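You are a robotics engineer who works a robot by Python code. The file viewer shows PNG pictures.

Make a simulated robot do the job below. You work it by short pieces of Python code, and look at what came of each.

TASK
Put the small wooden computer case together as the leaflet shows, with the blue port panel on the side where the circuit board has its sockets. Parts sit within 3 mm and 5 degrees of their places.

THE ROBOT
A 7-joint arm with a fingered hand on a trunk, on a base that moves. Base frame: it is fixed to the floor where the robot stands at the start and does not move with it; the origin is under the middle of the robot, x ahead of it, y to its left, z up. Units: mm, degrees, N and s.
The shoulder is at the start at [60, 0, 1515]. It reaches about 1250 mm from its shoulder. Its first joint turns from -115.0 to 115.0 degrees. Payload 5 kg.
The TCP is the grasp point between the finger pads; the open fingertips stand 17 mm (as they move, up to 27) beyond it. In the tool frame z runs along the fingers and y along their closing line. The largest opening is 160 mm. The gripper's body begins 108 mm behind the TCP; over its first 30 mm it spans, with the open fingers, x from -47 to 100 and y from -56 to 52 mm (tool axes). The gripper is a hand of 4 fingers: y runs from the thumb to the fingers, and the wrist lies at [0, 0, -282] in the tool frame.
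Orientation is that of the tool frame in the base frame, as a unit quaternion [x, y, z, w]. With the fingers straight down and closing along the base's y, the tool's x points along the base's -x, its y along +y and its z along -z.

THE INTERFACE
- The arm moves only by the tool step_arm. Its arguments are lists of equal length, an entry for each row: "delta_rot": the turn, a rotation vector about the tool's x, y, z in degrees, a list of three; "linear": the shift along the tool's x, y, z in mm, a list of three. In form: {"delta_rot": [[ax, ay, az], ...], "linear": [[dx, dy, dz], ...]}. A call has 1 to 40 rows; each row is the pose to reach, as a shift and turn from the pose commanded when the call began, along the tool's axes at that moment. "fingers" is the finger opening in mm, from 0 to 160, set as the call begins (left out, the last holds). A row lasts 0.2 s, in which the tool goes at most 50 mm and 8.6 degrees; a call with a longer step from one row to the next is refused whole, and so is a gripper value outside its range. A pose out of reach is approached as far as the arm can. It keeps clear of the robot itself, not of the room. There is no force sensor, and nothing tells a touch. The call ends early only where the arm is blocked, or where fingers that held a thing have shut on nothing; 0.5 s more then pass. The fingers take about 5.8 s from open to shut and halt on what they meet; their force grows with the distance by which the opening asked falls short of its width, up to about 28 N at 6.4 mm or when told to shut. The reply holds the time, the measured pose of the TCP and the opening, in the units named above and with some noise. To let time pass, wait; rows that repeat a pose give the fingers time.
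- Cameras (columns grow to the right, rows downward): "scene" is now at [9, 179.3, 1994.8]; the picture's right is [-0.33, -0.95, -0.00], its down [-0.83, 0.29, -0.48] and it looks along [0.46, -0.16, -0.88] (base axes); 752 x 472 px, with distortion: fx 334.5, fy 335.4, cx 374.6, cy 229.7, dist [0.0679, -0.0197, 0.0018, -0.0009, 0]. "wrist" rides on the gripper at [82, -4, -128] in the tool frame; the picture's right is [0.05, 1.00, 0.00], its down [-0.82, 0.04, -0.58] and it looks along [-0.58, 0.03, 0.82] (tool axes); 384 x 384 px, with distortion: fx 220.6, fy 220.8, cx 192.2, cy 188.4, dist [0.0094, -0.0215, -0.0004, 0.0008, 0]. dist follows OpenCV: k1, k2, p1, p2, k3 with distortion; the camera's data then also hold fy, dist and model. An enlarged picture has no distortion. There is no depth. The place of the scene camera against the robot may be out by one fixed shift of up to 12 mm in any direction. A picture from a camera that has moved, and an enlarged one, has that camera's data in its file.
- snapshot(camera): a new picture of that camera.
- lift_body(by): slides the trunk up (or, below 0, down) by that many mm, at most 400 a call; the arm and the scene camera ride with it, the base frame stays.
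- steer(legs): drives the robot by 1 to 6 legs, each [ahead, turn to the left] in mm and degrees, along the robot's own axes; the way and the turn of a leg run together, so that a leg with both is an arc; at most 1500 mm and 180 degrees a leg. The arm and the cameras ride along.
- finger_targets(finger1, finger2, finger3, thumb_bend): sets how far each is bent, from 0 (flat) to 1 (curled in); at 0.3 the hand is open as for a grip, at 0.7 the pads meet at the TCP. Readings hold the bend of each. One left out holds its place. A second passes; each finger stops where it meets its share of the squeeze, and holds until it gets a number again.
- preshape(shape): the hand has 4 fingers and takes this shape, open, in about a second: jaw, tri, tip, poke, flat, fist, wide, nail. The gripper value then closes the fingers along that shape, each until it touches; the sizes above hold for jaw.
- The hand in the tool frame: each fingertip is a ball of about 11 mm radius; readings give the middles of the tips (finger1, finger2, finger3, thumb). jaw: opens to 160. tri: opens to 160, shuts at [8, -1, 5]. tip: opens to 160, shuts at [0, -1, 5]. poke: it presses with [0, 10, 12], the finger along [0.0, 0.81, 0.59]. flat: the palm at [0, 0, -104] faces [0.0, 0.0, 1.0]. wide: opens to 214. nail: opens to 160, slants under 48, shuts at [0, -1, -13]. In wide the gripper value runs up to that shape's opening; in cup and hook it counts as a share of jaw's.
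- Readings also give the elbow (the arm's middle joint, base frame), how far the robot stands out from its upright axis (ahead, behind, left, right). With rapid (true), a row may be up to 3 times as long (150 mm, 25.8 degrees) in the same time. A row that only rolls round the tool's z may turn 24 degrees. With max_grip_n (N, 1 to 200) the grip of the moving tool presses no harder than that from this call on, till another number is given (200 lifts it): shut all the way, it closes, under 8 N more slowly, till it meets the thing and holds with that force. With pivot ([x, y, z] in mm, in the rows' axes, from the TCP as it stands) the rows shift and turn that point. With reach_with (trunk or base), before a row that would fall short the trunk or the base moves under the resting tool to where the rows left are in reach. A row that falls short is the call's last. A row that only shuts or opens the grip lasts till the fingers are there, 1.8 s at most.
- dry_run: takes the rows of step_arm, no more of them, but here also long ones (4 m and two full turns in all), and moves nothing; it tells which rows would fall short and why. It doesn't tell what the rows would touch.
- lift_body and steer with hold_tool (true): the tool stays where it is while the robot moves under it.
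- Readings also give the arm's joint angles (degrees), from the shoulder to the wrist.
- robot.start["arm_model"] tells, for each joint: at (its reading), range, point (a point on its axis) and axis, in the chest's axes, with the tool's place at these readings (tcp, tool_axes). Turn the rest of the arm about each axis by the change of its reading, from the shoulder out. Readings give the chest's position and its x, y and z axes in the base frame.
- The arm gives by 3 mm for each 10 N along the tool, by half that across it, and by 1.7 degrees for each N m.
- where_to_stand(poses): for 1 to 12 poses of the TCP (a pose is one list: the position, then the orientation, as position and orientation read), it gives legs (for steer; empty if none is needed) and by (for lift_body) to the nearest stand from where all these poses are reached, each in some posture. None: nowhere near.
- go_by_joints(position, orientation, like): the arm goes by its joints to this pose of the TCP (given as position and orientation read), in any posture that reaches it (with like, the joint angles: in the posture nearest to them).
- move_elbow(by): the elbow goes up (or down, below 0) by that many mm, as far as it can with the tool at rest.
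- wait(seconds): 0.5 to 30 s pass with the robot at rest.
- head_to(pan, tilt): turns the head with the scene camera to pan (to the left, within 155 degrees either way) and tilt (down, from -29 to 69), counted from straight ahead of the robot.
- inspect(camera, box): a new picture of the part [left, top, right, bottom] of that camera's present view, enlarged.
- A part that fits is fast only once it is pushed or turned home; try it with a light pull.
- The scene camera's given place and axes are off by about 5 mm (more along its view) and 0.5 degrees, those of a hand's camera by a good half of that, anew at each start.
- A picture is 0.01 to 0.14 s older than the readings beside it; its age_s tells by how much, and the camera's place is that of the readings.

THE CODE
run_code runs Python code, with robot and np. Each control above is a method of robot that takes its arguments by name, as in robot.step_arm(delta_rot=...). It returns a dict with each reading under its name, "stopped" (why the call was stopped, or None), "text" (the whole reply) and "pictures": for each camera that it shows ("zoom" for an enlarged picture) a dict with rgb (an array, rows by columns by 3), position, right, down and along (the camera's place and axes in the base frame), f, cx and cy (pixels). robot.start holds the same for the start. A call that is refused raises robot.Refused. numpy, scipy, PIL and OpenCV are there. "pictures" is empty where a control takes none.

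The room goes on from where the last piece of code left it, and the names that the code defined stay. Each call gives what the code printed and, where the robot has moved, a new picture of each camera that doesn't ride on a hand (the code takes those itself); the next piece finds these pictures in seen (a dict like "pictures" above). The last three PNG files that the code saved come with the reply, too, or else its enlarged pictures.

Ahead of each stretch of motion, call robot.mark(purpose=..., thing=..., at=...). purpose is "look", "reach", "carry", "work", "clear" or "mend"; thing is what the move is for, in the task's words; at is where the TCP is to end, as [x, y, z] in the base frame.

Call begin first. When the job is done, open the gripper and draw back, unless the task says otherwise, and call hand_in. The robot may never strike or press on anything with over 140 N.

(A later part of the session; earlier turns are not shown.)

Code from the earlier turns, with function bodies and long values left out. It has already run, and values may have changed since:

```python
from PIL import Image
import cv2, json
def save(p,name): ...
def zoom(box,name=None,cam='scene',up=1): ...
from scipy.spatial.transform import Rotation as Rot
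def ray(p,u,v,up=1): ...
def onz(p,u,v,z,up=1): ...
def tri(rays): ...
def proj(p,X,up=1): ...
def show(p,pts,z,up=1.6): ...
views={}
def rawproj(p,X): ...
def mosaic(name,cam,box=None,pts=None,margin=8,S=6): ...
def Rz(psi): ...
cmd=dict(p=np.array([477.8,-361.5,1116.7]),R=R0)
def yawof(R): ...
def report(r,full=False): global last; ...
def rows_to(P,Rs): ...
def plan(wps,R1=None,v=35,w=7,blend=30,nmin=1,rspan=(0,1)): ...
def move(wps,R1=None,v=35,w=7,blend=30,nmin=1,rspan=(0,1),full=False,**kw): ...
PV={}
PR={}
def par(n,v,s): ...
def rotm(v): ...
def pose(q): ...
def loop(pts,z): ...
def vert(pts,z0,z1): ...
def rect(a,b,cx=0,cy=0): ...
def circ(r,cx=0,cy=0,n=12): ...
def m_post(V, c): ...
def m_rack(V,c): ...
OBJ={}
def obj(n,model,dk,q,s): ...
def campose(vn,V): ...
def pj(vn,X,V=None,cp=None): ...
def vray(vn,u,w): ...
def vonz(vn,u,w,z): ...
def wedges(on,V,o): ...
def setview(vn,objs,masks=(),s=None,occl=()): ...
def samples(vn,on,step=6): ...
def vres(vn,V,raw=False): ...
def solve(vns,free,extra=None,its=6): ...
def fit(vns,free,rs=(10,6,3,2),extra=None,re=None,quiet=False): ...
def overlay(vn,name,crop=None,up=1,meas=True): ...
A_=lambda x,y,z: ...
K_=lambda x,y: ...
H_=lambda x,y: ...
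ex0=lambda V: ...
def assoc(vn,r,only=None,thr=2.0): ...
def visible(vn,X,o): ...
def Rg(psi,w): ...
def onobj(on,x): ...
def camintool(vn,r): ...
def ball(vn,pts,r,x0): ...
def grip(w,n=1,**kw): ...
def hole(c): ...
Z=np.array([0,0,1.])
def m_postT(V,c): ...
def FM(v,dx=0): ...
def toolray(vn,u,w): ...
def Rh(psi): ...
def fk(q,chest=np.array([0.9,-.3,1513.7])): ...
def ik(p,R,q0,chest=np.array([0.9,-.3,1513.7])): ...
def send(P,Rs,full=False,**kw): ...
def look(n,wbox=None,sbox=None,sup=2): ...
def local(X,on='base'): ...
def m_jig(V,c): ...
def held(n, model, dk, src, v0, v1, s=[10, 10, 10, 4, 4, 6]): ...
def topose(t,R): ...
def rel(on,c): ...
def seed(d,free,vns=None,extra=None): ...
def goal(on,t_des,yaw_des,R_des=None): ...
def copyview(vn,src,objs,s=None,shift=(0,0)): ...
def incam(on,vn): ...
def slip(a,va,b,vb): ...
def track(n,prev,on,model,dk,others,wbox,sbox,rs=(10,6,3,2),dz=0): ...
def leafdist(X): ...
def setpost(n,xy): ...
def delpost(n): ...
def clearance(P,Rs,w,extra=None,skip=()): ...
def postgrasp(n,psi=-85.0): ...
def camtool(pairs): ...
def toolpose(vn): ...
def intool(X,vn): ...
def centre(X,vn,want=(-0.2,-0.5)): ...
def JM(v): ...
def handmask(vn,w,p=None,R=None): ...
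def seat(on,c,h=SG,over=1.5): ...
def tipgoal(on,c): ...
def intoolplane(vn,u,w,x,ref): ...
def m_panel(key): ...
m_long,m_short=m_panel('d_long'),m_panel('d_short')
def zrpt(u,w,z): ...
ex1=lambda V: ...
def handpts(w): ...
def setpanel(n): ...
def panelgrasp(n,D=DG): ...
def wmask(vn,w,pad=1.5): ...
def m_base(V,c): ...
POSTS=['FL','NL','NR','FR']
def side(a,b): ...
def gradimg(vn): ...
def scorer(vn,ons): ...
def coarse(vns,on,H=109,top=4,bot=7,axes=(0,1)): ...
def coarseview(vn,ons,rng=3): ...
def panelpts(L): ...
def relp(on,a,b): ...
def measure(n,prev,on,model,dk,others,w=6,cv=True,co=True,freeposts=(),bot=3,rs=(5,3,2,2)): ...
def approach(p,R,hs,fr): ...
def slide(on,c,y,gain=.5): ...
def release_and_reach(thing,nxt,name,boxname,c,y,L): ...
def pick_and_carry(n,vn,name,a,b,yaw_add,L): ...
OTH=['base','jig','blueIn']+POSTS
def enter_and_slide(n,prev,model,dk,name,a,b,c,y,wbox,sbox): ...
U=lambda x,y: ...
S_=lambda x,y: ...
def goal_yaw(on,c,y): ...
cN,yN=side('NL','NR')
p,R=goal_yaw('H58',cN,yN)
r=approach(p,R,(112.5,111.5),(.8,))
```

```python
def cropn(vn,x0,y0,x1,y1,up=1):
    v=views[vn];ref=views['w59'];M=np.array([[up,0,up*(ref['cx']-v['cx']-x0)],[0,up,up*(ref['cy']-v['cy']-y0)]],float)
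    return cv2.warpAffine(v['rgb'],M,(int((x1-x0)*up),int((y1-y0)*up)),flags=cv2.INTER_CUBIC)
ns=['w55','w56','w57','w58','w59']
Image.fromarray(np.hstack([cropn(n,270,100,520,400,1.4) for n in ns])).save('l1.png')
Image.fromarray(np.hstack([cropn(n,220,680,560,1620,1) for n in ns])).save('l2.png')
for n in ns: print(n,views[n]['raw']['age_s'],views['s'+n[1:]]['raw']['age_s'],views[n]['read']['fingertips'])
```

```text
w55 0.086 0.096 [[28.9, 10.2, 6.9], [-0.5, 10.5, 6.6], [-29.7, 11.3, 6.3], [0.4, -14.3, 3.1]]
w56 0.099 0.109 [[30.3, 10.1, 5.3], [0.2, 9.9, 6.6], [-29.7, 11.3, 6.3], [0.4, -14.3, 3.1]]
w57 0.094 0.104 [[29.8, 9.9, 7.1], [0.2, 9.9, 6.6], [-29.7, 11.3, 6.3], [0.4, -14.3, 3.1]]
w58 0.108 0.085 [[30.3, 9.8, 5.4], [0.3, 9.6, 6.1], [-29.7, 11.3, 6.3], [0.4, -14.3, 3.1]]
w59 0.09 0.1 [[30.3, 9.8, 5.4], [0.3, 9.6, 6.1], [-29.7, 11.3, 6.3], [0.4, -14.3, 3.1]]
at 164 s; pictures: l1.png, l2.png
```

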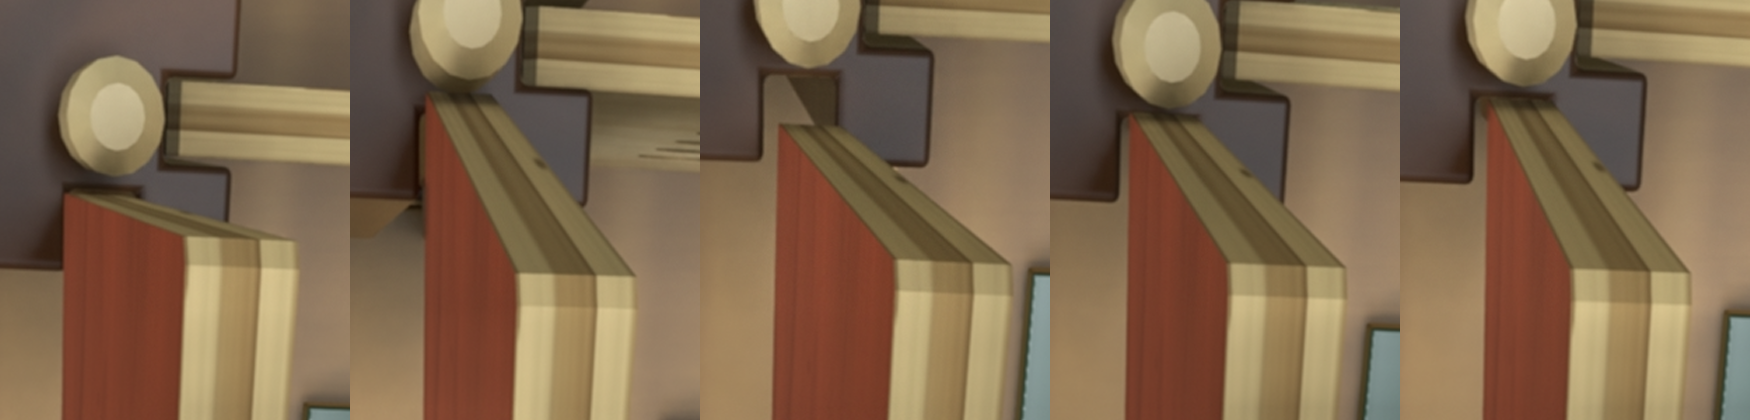

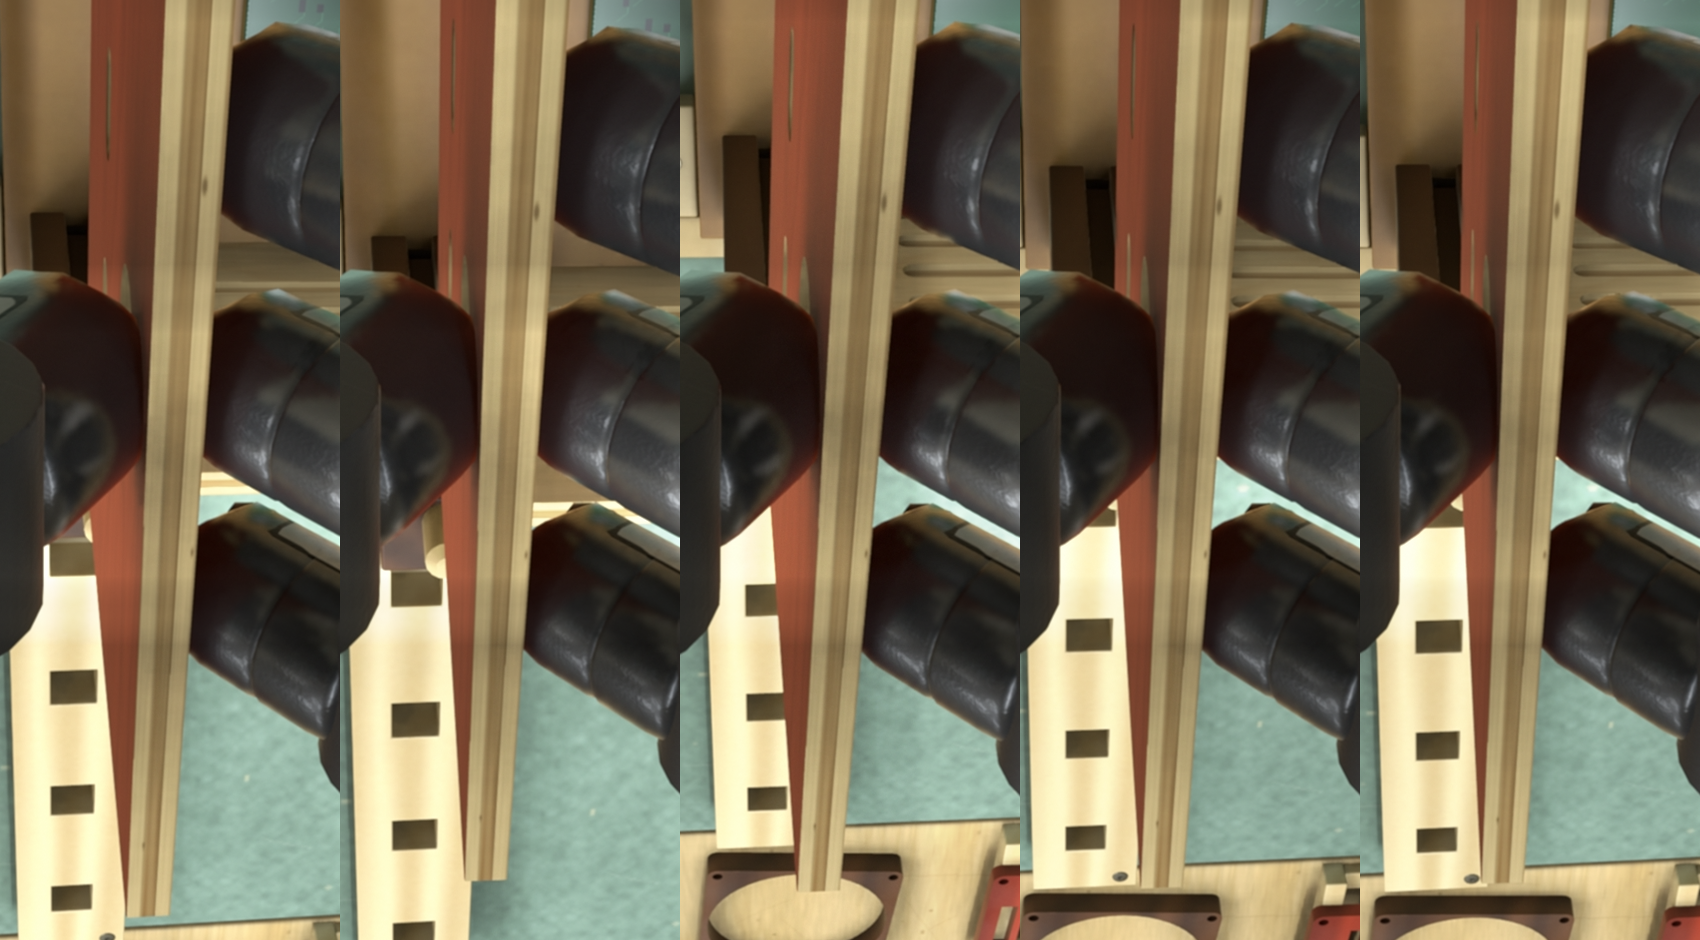

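```python
def m_panelC(key):
    def m(V,c):
        t,L,H=V[key];k=1.5;o=[(-L+k,0),(L-k,0),(L,k),(L,H-k),(L-k,H),(-L+k,H),(-L,H-k),(-L,k)];E=[]
        for s in(-t,t):
            P=np.array([(s,y,z) for y,z in o]);E.append(np.stack([P,np.roll(P,-1,0)],1))
        E.append(np.array([[(-t,y,z),(t,y,z)] for y,z in o]))
        return np.concatenate(E),[(-t,t,-L,L,k,H-k),(-t,t,-L+k,L-k,0,H)]
    return m
mC=m_panelC('d_long')
for n in('54','55','56','57','58','59'):
    OBJ['H'+n]=(mC,'d_long')
    pn='NLt' if n=='56' else 'NL'
    if n!='56': PR['NL'][1][:]=[1,1,3,1,1,2]
    print('---',n);fit(['w'+n,'s'+n],['H'+n,'v_w'+n,'v_s'+n,pn],(7,4,3,2),quiet=True);relp('H'+n,'NL','NR');print(pn,PV[pn],'corner in post',local(onobj('H'+n,[0,78.4,0]),pn),'tcp',toolpose('w'+n)[0]-views['w'+n]['cmd']['p'])
overlay('w59','l1.png',(290,130,490,340),4.5)
def sc(vn):
    u=pj(vn,onobj('NL',[0,0,110]))[0][0];M=np.array([[6,0,-6*(u[0]-35)],[0,6,-6*(u[1]-45)]]);return (cv2.warpAffine(views[vn]['rgb'],M,(540,540),flags=cv2.INTER_CUBIC).astype(float)*1.9).clip(0,255).astype(np.uint8)
Image.fromarray(np.vstack([np.hstack([sc('s55'),sc('s57')]),np.hstack([sc('s58'),sc('s59')])])).save('l2.png')
```

```text
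--- 54
{'w54': (1215, 0.53), 's54': (750, 0.22)}
H54 corner NL [ -4.92  -1.57 134.53] corner NR [ -3.38  -1.56 135.55] top mid [ -1.71  -0.83 244.01] post gap 170.47
NL [547.42  63.95 883.26   0.03  -0.05   5.5 ] corner in post [ -4.97  -8.36 133.79] tcp [1.12 0.22 3.28]
--- 55
{'w55': (802, 0.62), 's55': (698, 0.27)}
H55 corner NL [ -0.98   0.42 112.06] corner NR [ -0.84   0.43 113.54] top mid [ -1.25   1.45 221.8 ] post gap 170.54
NL [547.34  63.92 883.51  -0.02  -0.06   5.67] corner in post [ -1.05  -6.44 111.07] tcp [-0.11  1.09  1.92]
--- 56
{'w56': (806, 0.61), 's56': (652, 0.27)}
H56 corner NL [  0.16   8.64 111.6 ] corner NR [ 1.89  9.39 96.43] top mid [ -0.95  -1.55 212.48] post gap 170.54
NLt [547.32  64.37 883.95  -3.06  -0.23   5.81] corner in post [ -0.1   -4.54 110.08] tcp [-0.28  0.38  1.14]
--- 57
{'w57': (1167, 0.36), 's57': (695, 0.2)}
H57 corner NL [  0.39  -2.44 115.28] corner NR [ -2.19  -2.35 119.65] top mid [  0.18   0.63 226.42] post gap 170.35
NL [547.48  64.12 882.     0.16   0.12   4.9 ] corner in post [  0.38  -9.2  115.82] tcp [0.38 0.44 2.55]
--- 58
{'w58': (824, 0.53), 's58': (695, 0.23)}
H58 corner NL [  0.02   0.87 114.35] corner NR [  1.34   0.88 114.05] top mid [ -0.74   0.66 223.19] post gap 170.5
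NL [547.29  64.28 883.39   0.19   0.01   5.23] corner in post [  0.    -5.96 113.5 ] tcp [-0.16  0.86  2.35]
--- 59
{'w59': (820, 0.6), 's59': (686, 0.24)}
H59 corner NL [  0.3    0.35 114.18] corner NR [  1.03   0.37 111.64] top mid [ -1.89  -1.41 221.87] post gap 170.27
NL [547.32  64.16 882.15   0.23   0.16   4.65] corner in post [  0.32  -6.37 114.58] tcp [ 0.03 -0.2   1.75]
at 164 s; pictures: l1.png, l2.png
```

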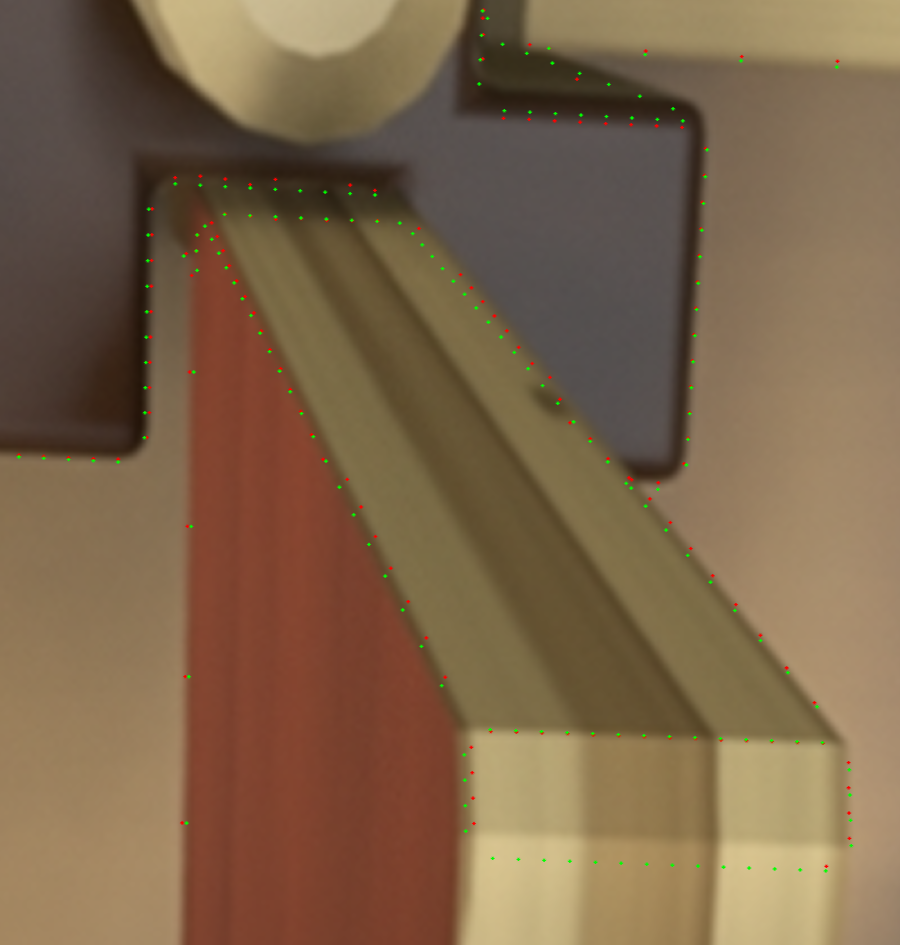

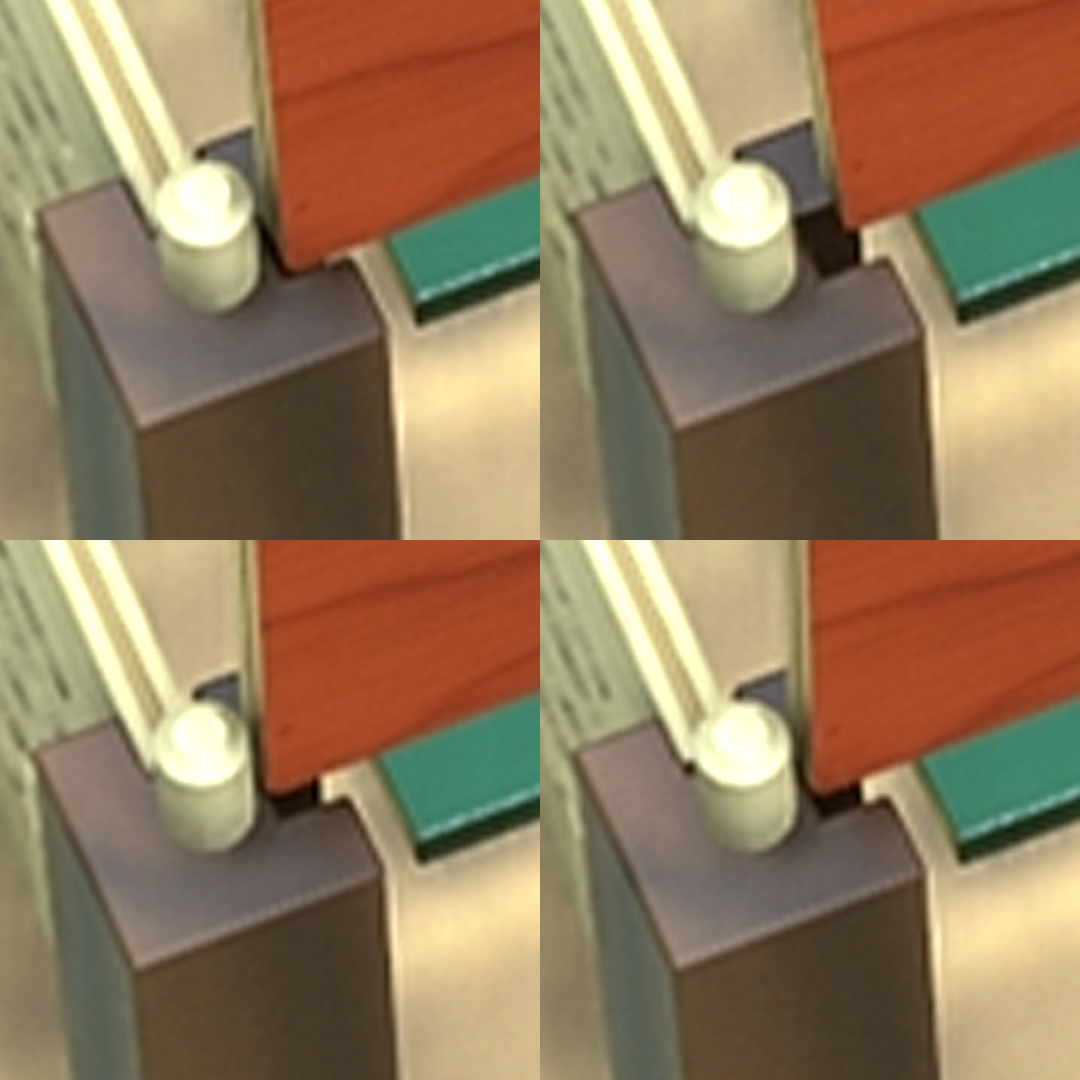

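```python
look('60',[130,0,255,270],[320,184,441,262])
relp('H59','NL','NR')
print(PV['H59'],PV['NL'],PV['NR'])
```

```text
H59 corner NL [  0.3    0.35 114.18] corner NR [  1.03   0.37 111.64] top mid [ -1.89  -1.41 221.87] post gap 170.27
[555.56 -20.69 995.43   1.04  -1.26   5.18] [547.32  64.16 882.15   0.23   0.16   4.65] [ 562.2  -105.9   882.76    0.02    0.01   95.02]
at 164 s; pictures: l1.png, l2.png
```

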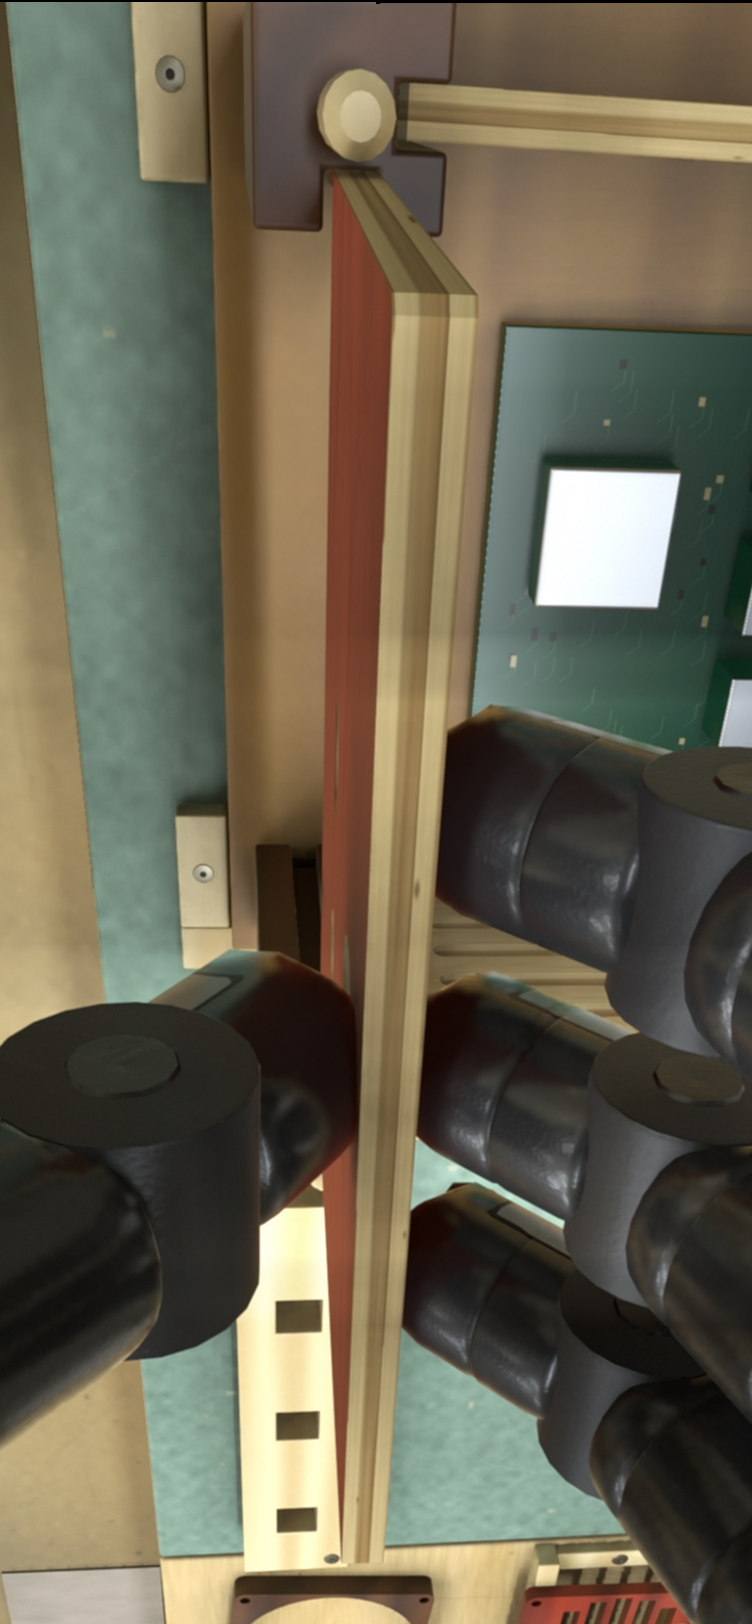

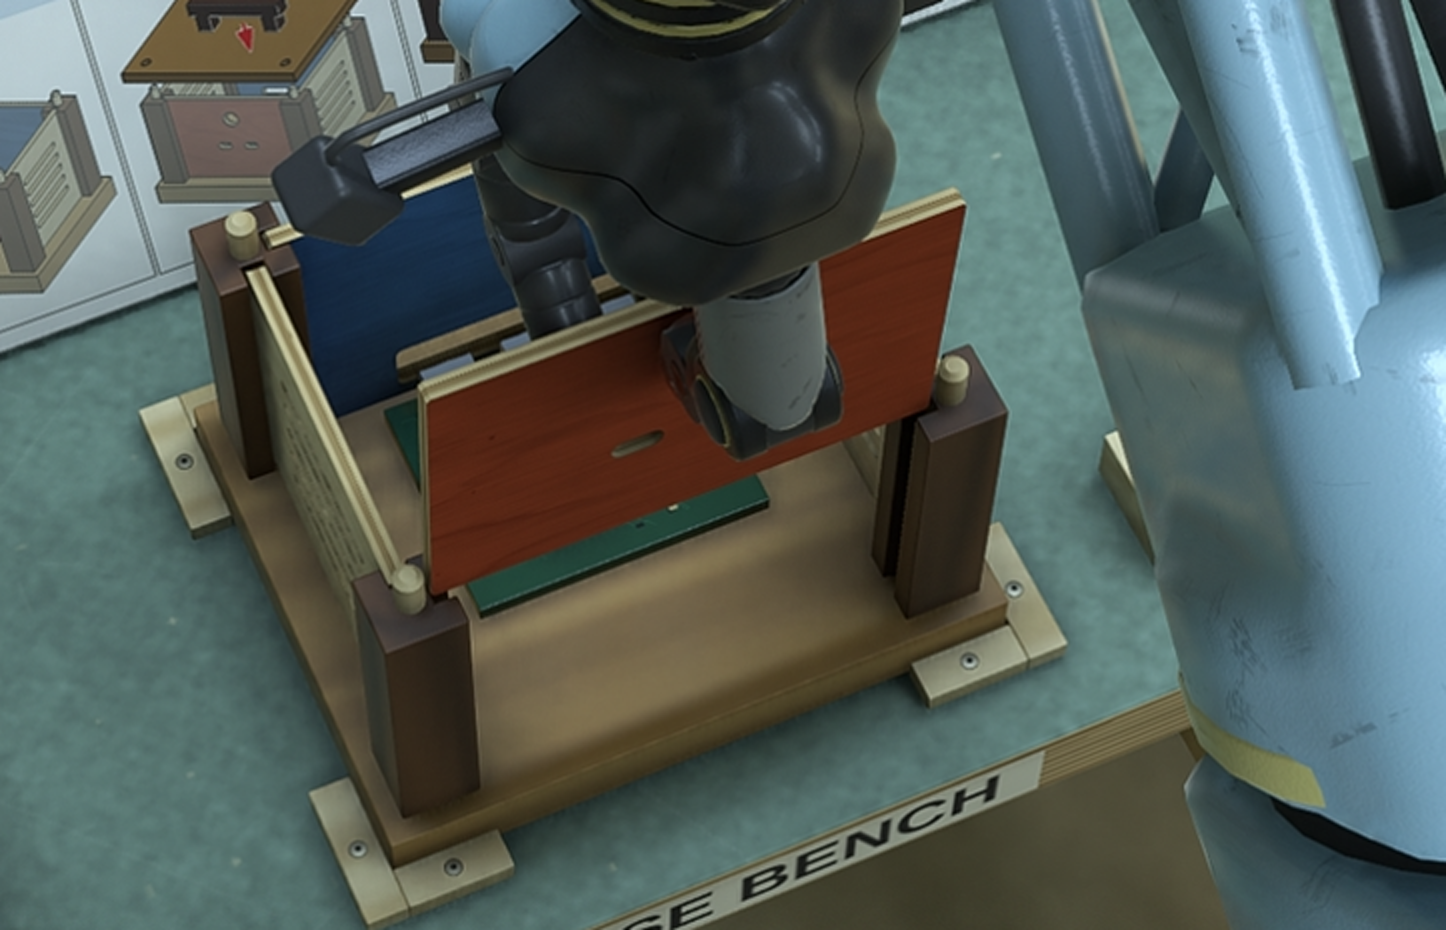

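```python
measure('60','59','H59',mC,OBJ['H59'][1],OTH,co=False);relp('H60','NL','NR');print(PV['H60'])
overlay('w60','l1.png',(230,40,500,340),4,meas=False)
v=views['s60'];im=v['rgb']
a=cv2.resize(im[265:325,175:255],None,fx=9,fy=9,interpolation=cv2.INTER_CUBIC);b=cv2.resize(im[165:225,430:510],None,fx=9,fy=9,interpolation=cv2.INTER_CUBIC)
Image.fromarray(np.clip(np.hstack([a,b]).astype(float)*1.7,0,255).astype(np.uint8)).save('l2.png')
Image.fromarray(cv2.resize(views['w60']['rgb'][120:260,290:450],None,fx=7,fy=7,interpolation=cv2.INTER_CUBIC)).save('l3.png')
```

```text
{'w60': (610, 0.56)}
H60 [555.55 -20.69 995.43   1.04  -1.26   5.18] +- [0.05 0.04 0.11 0.03 0.03 0.02]
v_w60 [-0.66  0.25  1.14  0.02 -0.08 -0.02] +- [0.09 0.08 0.11 0.02 0.02 0.01]
v_s60 [ 0.24 -0.35  0.9   0.02  0.03  0.02] +- [0.42 0.43 0.37 0.02 0.02 0.02]
{'w60': (814, 0.59), 's60': (688, 0.24)}
slip in hand [-0.    0.    0.01] [0.   0.01 0.01]
H60 corner NL [  0.28   0.35 114.17] corner NR [  1.02   0.37 111.64] top mid [ -1.9   -1.41 221.86] post gap 170.27
[555.55 -20.69 995.43   1.04  -1.26   5.18]
at 164 s; pictures: l1.png, l2.png, l3.png
```

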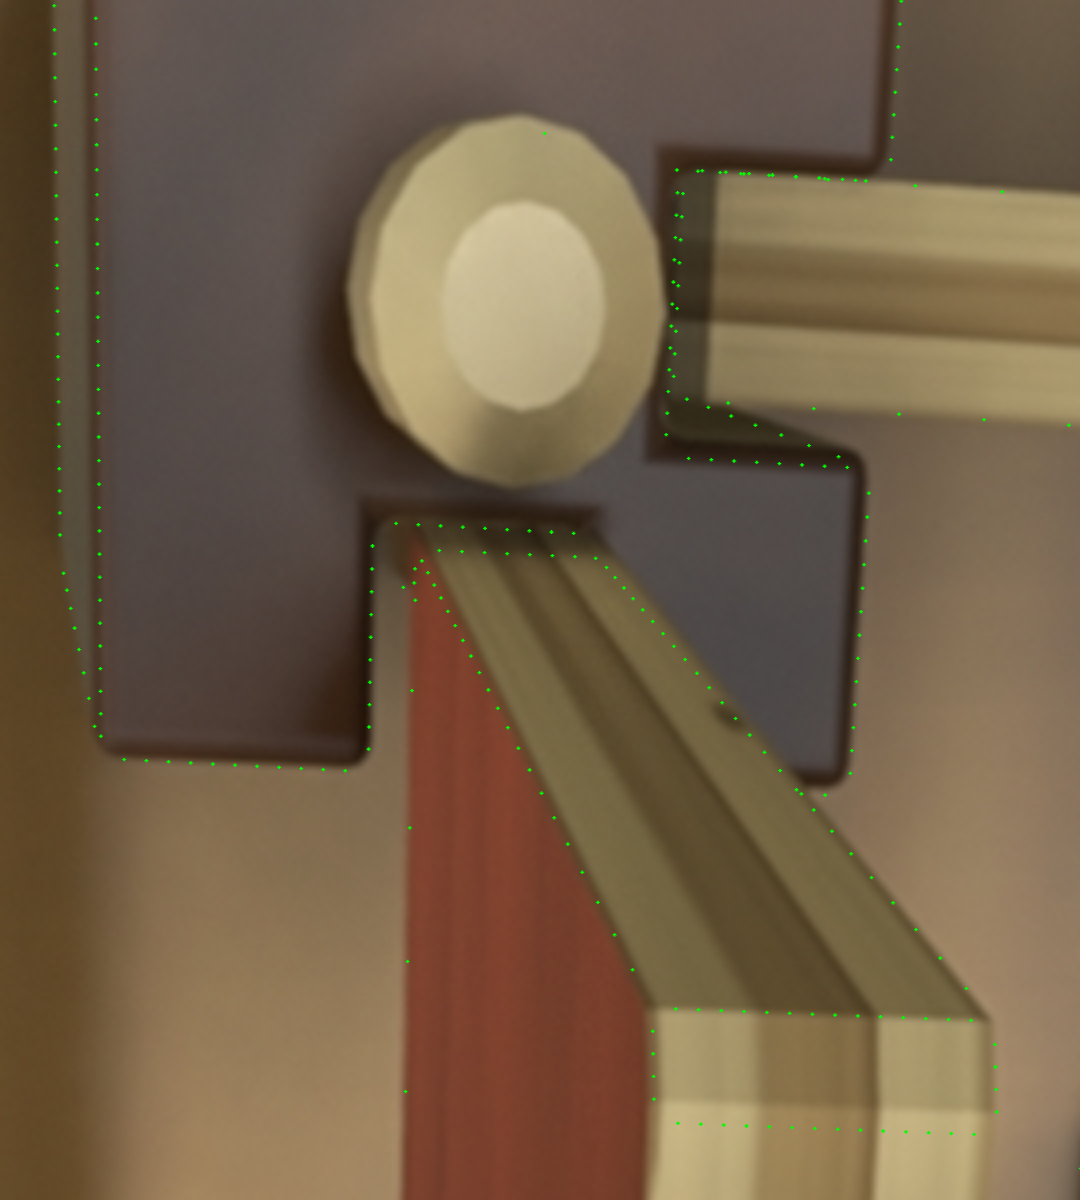

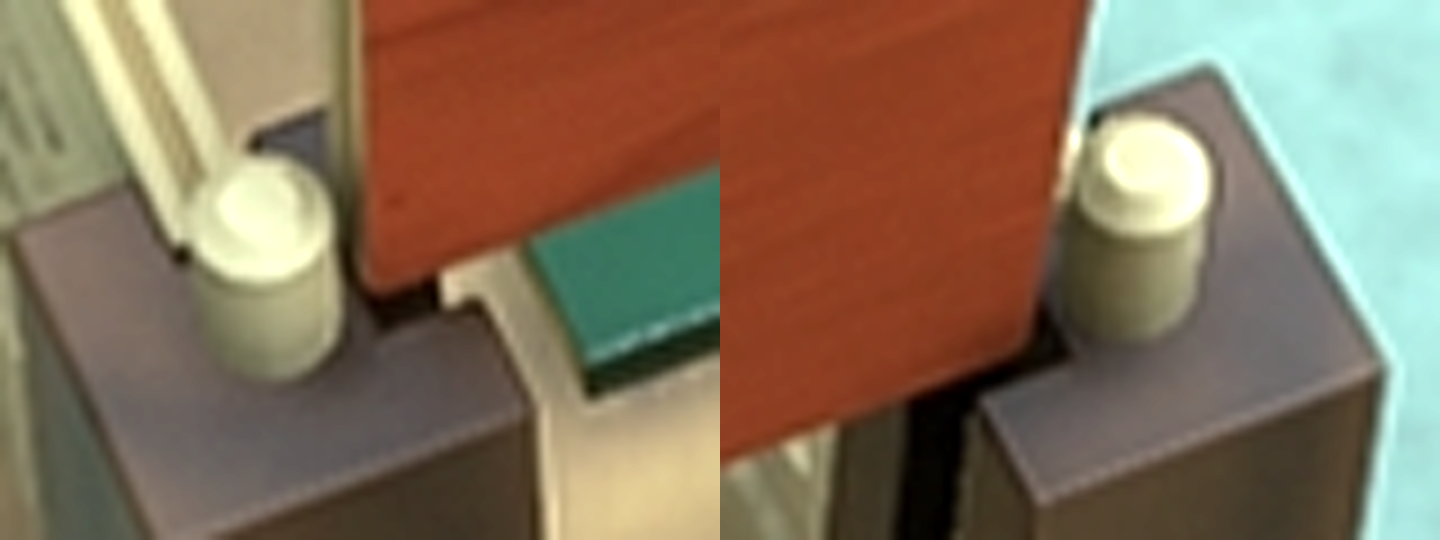

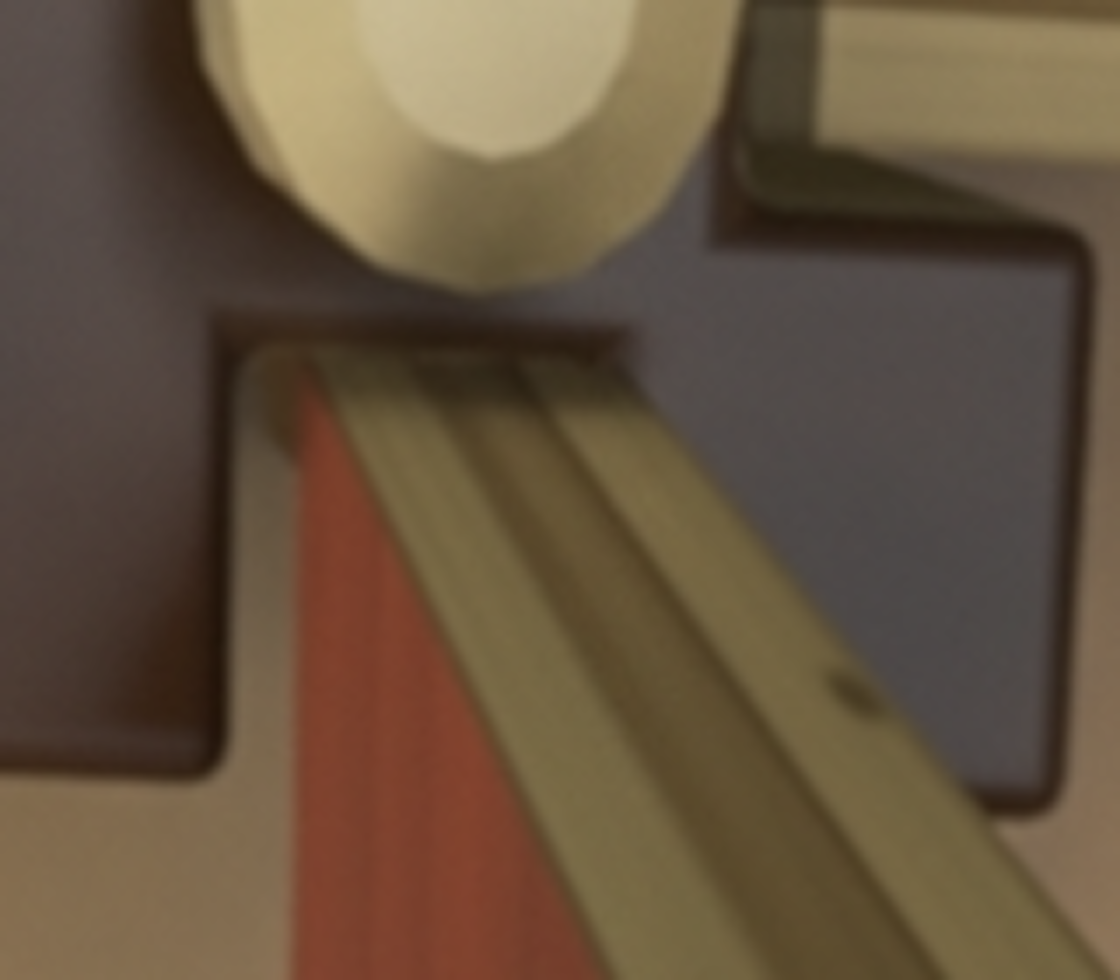

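```python
cN,yN=side('NL','NR');Rb=rotm([0,0,yN])
t=PV['H60'][:3];D=Rot.from_euler('z',-0.25,degrees=True)
p=t+D.apply(cmd['p']-t)+Rb@np.array([-0.6,-0.65,0]);R=D*cmd['R']
robot.mark(purpose='work',thing='red front panel',at=[p[0],p[1],981.5])
approach(p,R,(-0.3,-1.2,-3.0),(1,))
look('61',[130,0,255,270],[320,184,441,262])
measure('61','60','H60',mC,OBJ['H59'][1],OTH,co=False);relp('H61','NL','NR');print(PV['H61'])
def corners(n,dy=0):
    im=views['s'+n]['rgb']
    a=cv2.resize(im[265+dy:325+dy,175:255],None,fx=9,fy=9,interpolation=cv2.INTER_CUBIC);b=cv2.resize(im[165+dy:225+dy,430:510],None,fx=9,fy=9,interpolation=cv2.INTER_CUBIC)
    Image.fromarray(np.clip(np.hstack([a,b]).astype(float)*1.7,0,255).astype(np.uint8)).save('l2.png')
    overlay('w'+n,'l1.png',(230,40,500,340),3,meas=False)
corners('61')
```

```text
t 165.3 stop None cmd [ 554.2   -21.13 1090.56] pos [ 553.8  -21.2 1091.5] dRot [-0.15  0.21 -0.24] w 0.6
{'w61': (585, 0.55)}
H61 [554.77 -21.21 991.56   1.    -1.51   4.75] +- [0.05 0.05 0.12 0.03 0.03 0.02]
v_w61 [ 0.53 -0.78  1.12  0.18  0.07 -0.  ] +- [0.09 0.07 0.12 0.02 0.02 0.02]
v_s61 [ 0.34 -0.44  0.81  0.01  0.02  0.  ] +- [0.42 0.44 0.37 0.02 0.02 0.02]
{'w61': (781, 0.58), 's61': (693, 0.24)}
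slip in hand [ 0.5  -0.18 -0.5 ] [-0.06 -0.28 -0.01]
H61 corner NL [  0.06  -0.1  110.23] corner NR [ -0.38  -0.08 107.86] top mid [ -3.18  -1.73 217.99] post gap 170.27
[554.77 -21.21 991.56   1.    -1.51   4.75]
at 165 s; pictures: scene, l2.png, l1.png
```

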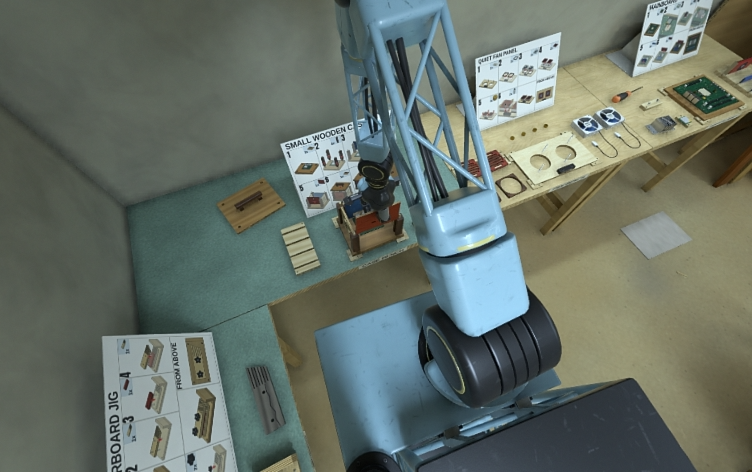

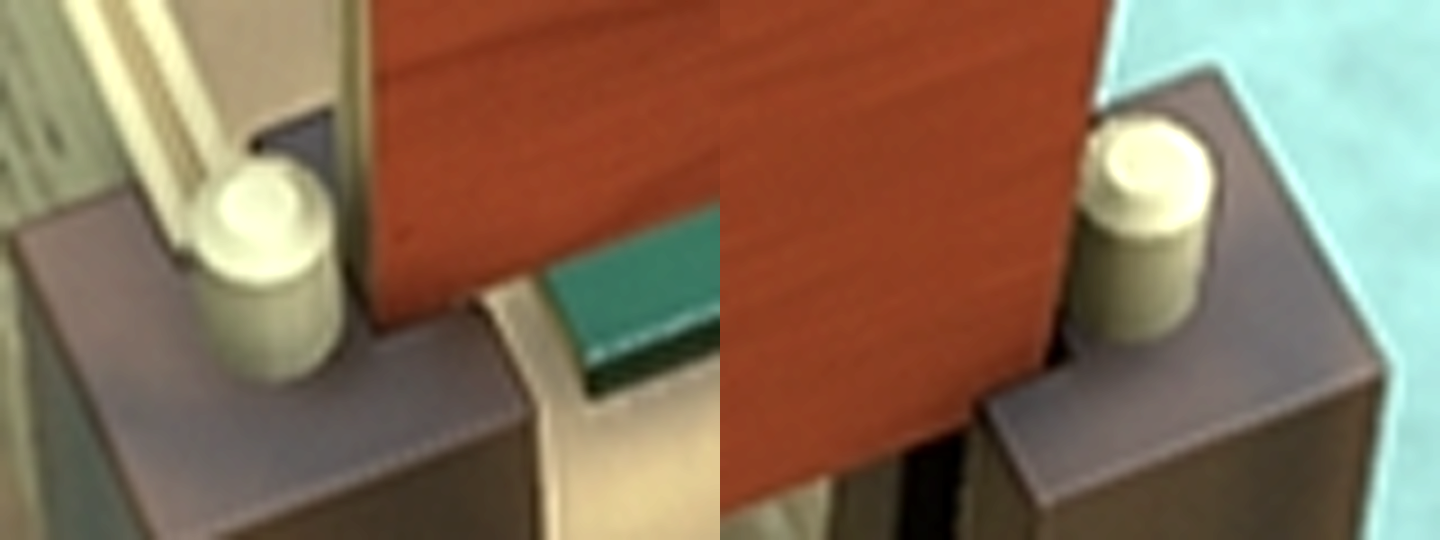

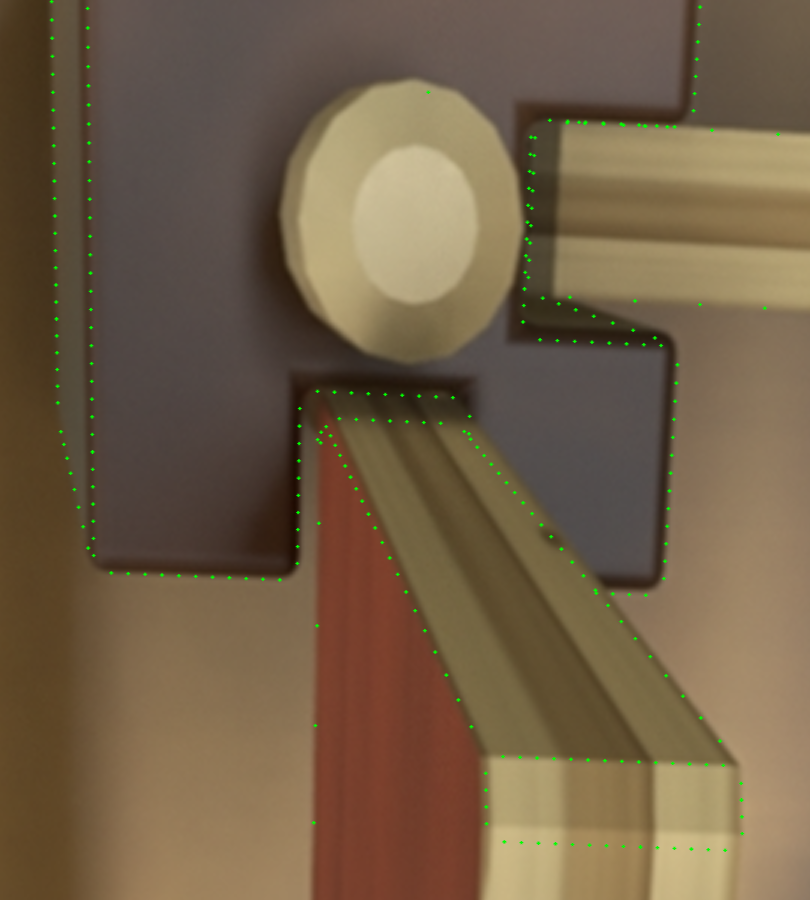

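```python
p=cmd['p']+Rb@np.array([0.1,-0.35,0]);R=cmd['R']
approach(p,R,(-1.0,-3.5,-7.0),(1,))
look('62',[130,0,255,270],[320,184,441,262])
measure('62','61','H61',mC,OBJ['H59'][1],OTH,co=False);relp('H62','NL','NR');print(PV['H62'])
corners('62')
```

```text
t 166.1 stop None cmd [ 554.33  -21.47 1083.56] pos [ 552.5  -21.1 1083.6] dRot [-0.15  0.21 -0.24] w 0.2
{'w62': (564, 0.66)}
H62 [554.59 -21.96 984.62   0.95  -1.38   4.39] +- [0.05 0.07 0.12 0.04 0.03 0.02]
v_w62 [ 1.32 -1.22  1.09  0.17  0.    0.1 ] +- [0.09 0.07 0.12 0.02 0.02 0.01]
v_s62 [-0.06 -0.43 -0.59 -0.   -0.01  0.04] +- [0.41 0.44 0.38 0.02 0.02 0.02]
{'w62': (765, 0.57), 's62': (687, 0.25)}
slip in hand [-0.33 -0.02 -0.92] [-0.06  0.22 -0.4 ]
H62 corner NL [  0.31  -0.83 103.25] corner NR [ -1.13  -0.81 100.94] top mid [ -3.17  -2.4  211.05] post gap 170.27
[554.59 -21.96 984.62   0.95  -1.38   4.39]
at 166 s; pictures: scene, l2.png, l1.png
```

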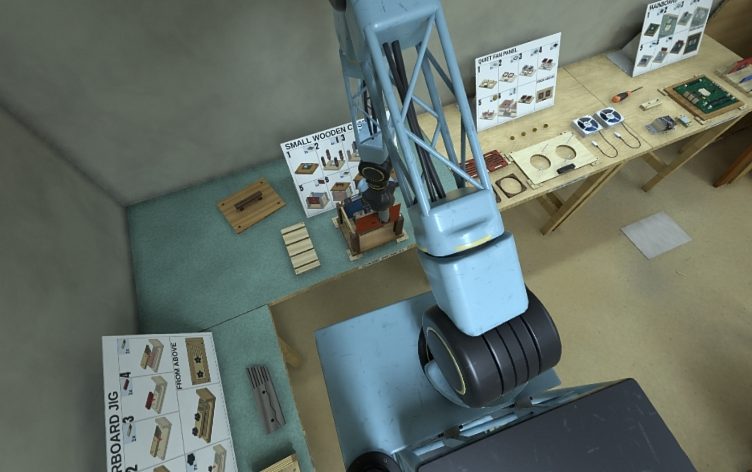

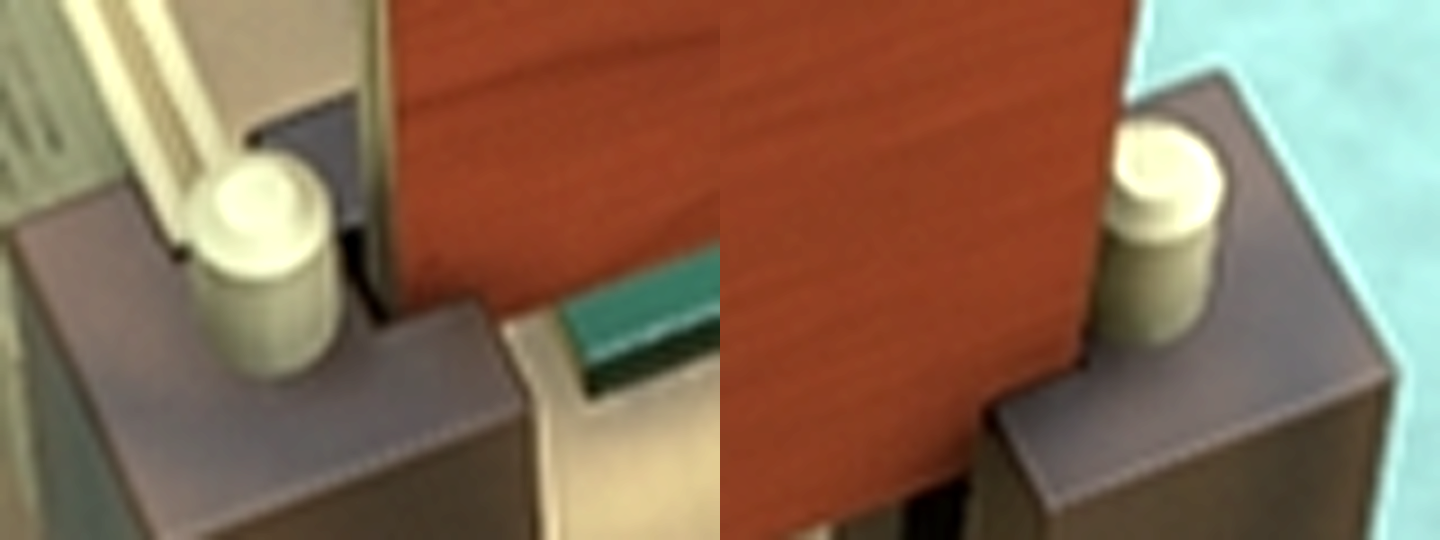

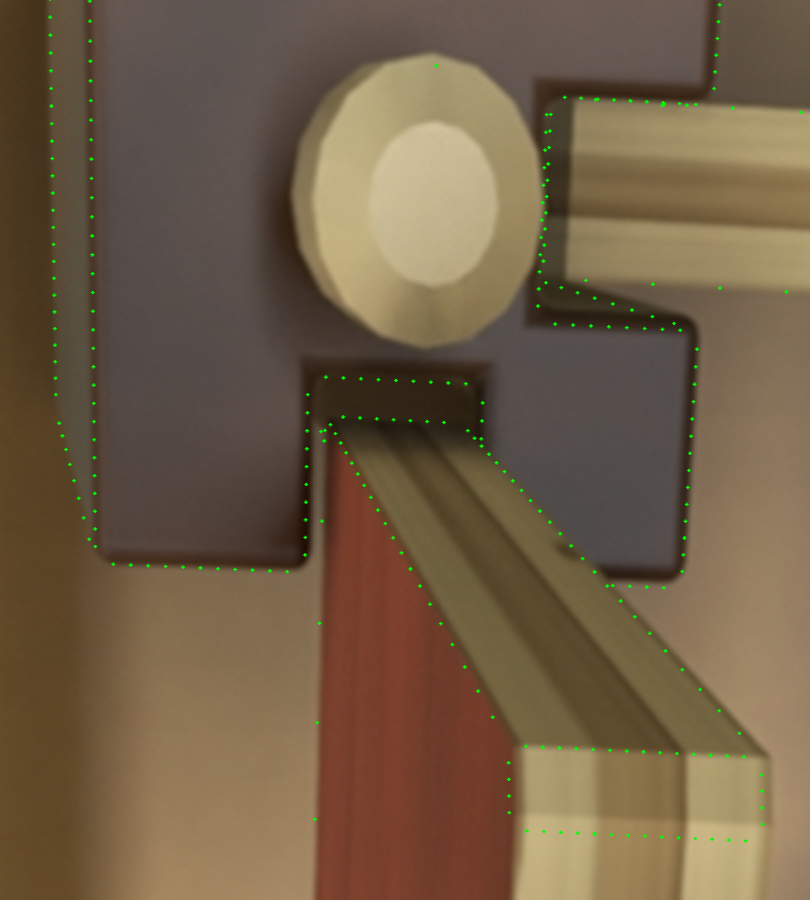

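```python
pp,RR=goal('H62',cN,yN);print(pp,np.degrees((RR*cmd['R'].inv()).as_rotvec()))
slide('H62',cN,yN,gain=.8)
look('63',[110,0,275,300],[320,184,441,262])
```

```text
[556.85 -18.71 981.42] [-0.96  1.37  0.62]
t 168.6 stop None cmd [556.35 -19.26 980.22] pos [556.7 -19.  983. ] dRot [-0.19  0.15 -0.07] w 0.2
at 169 s; pictures: scene, l1.png, l2.png
```

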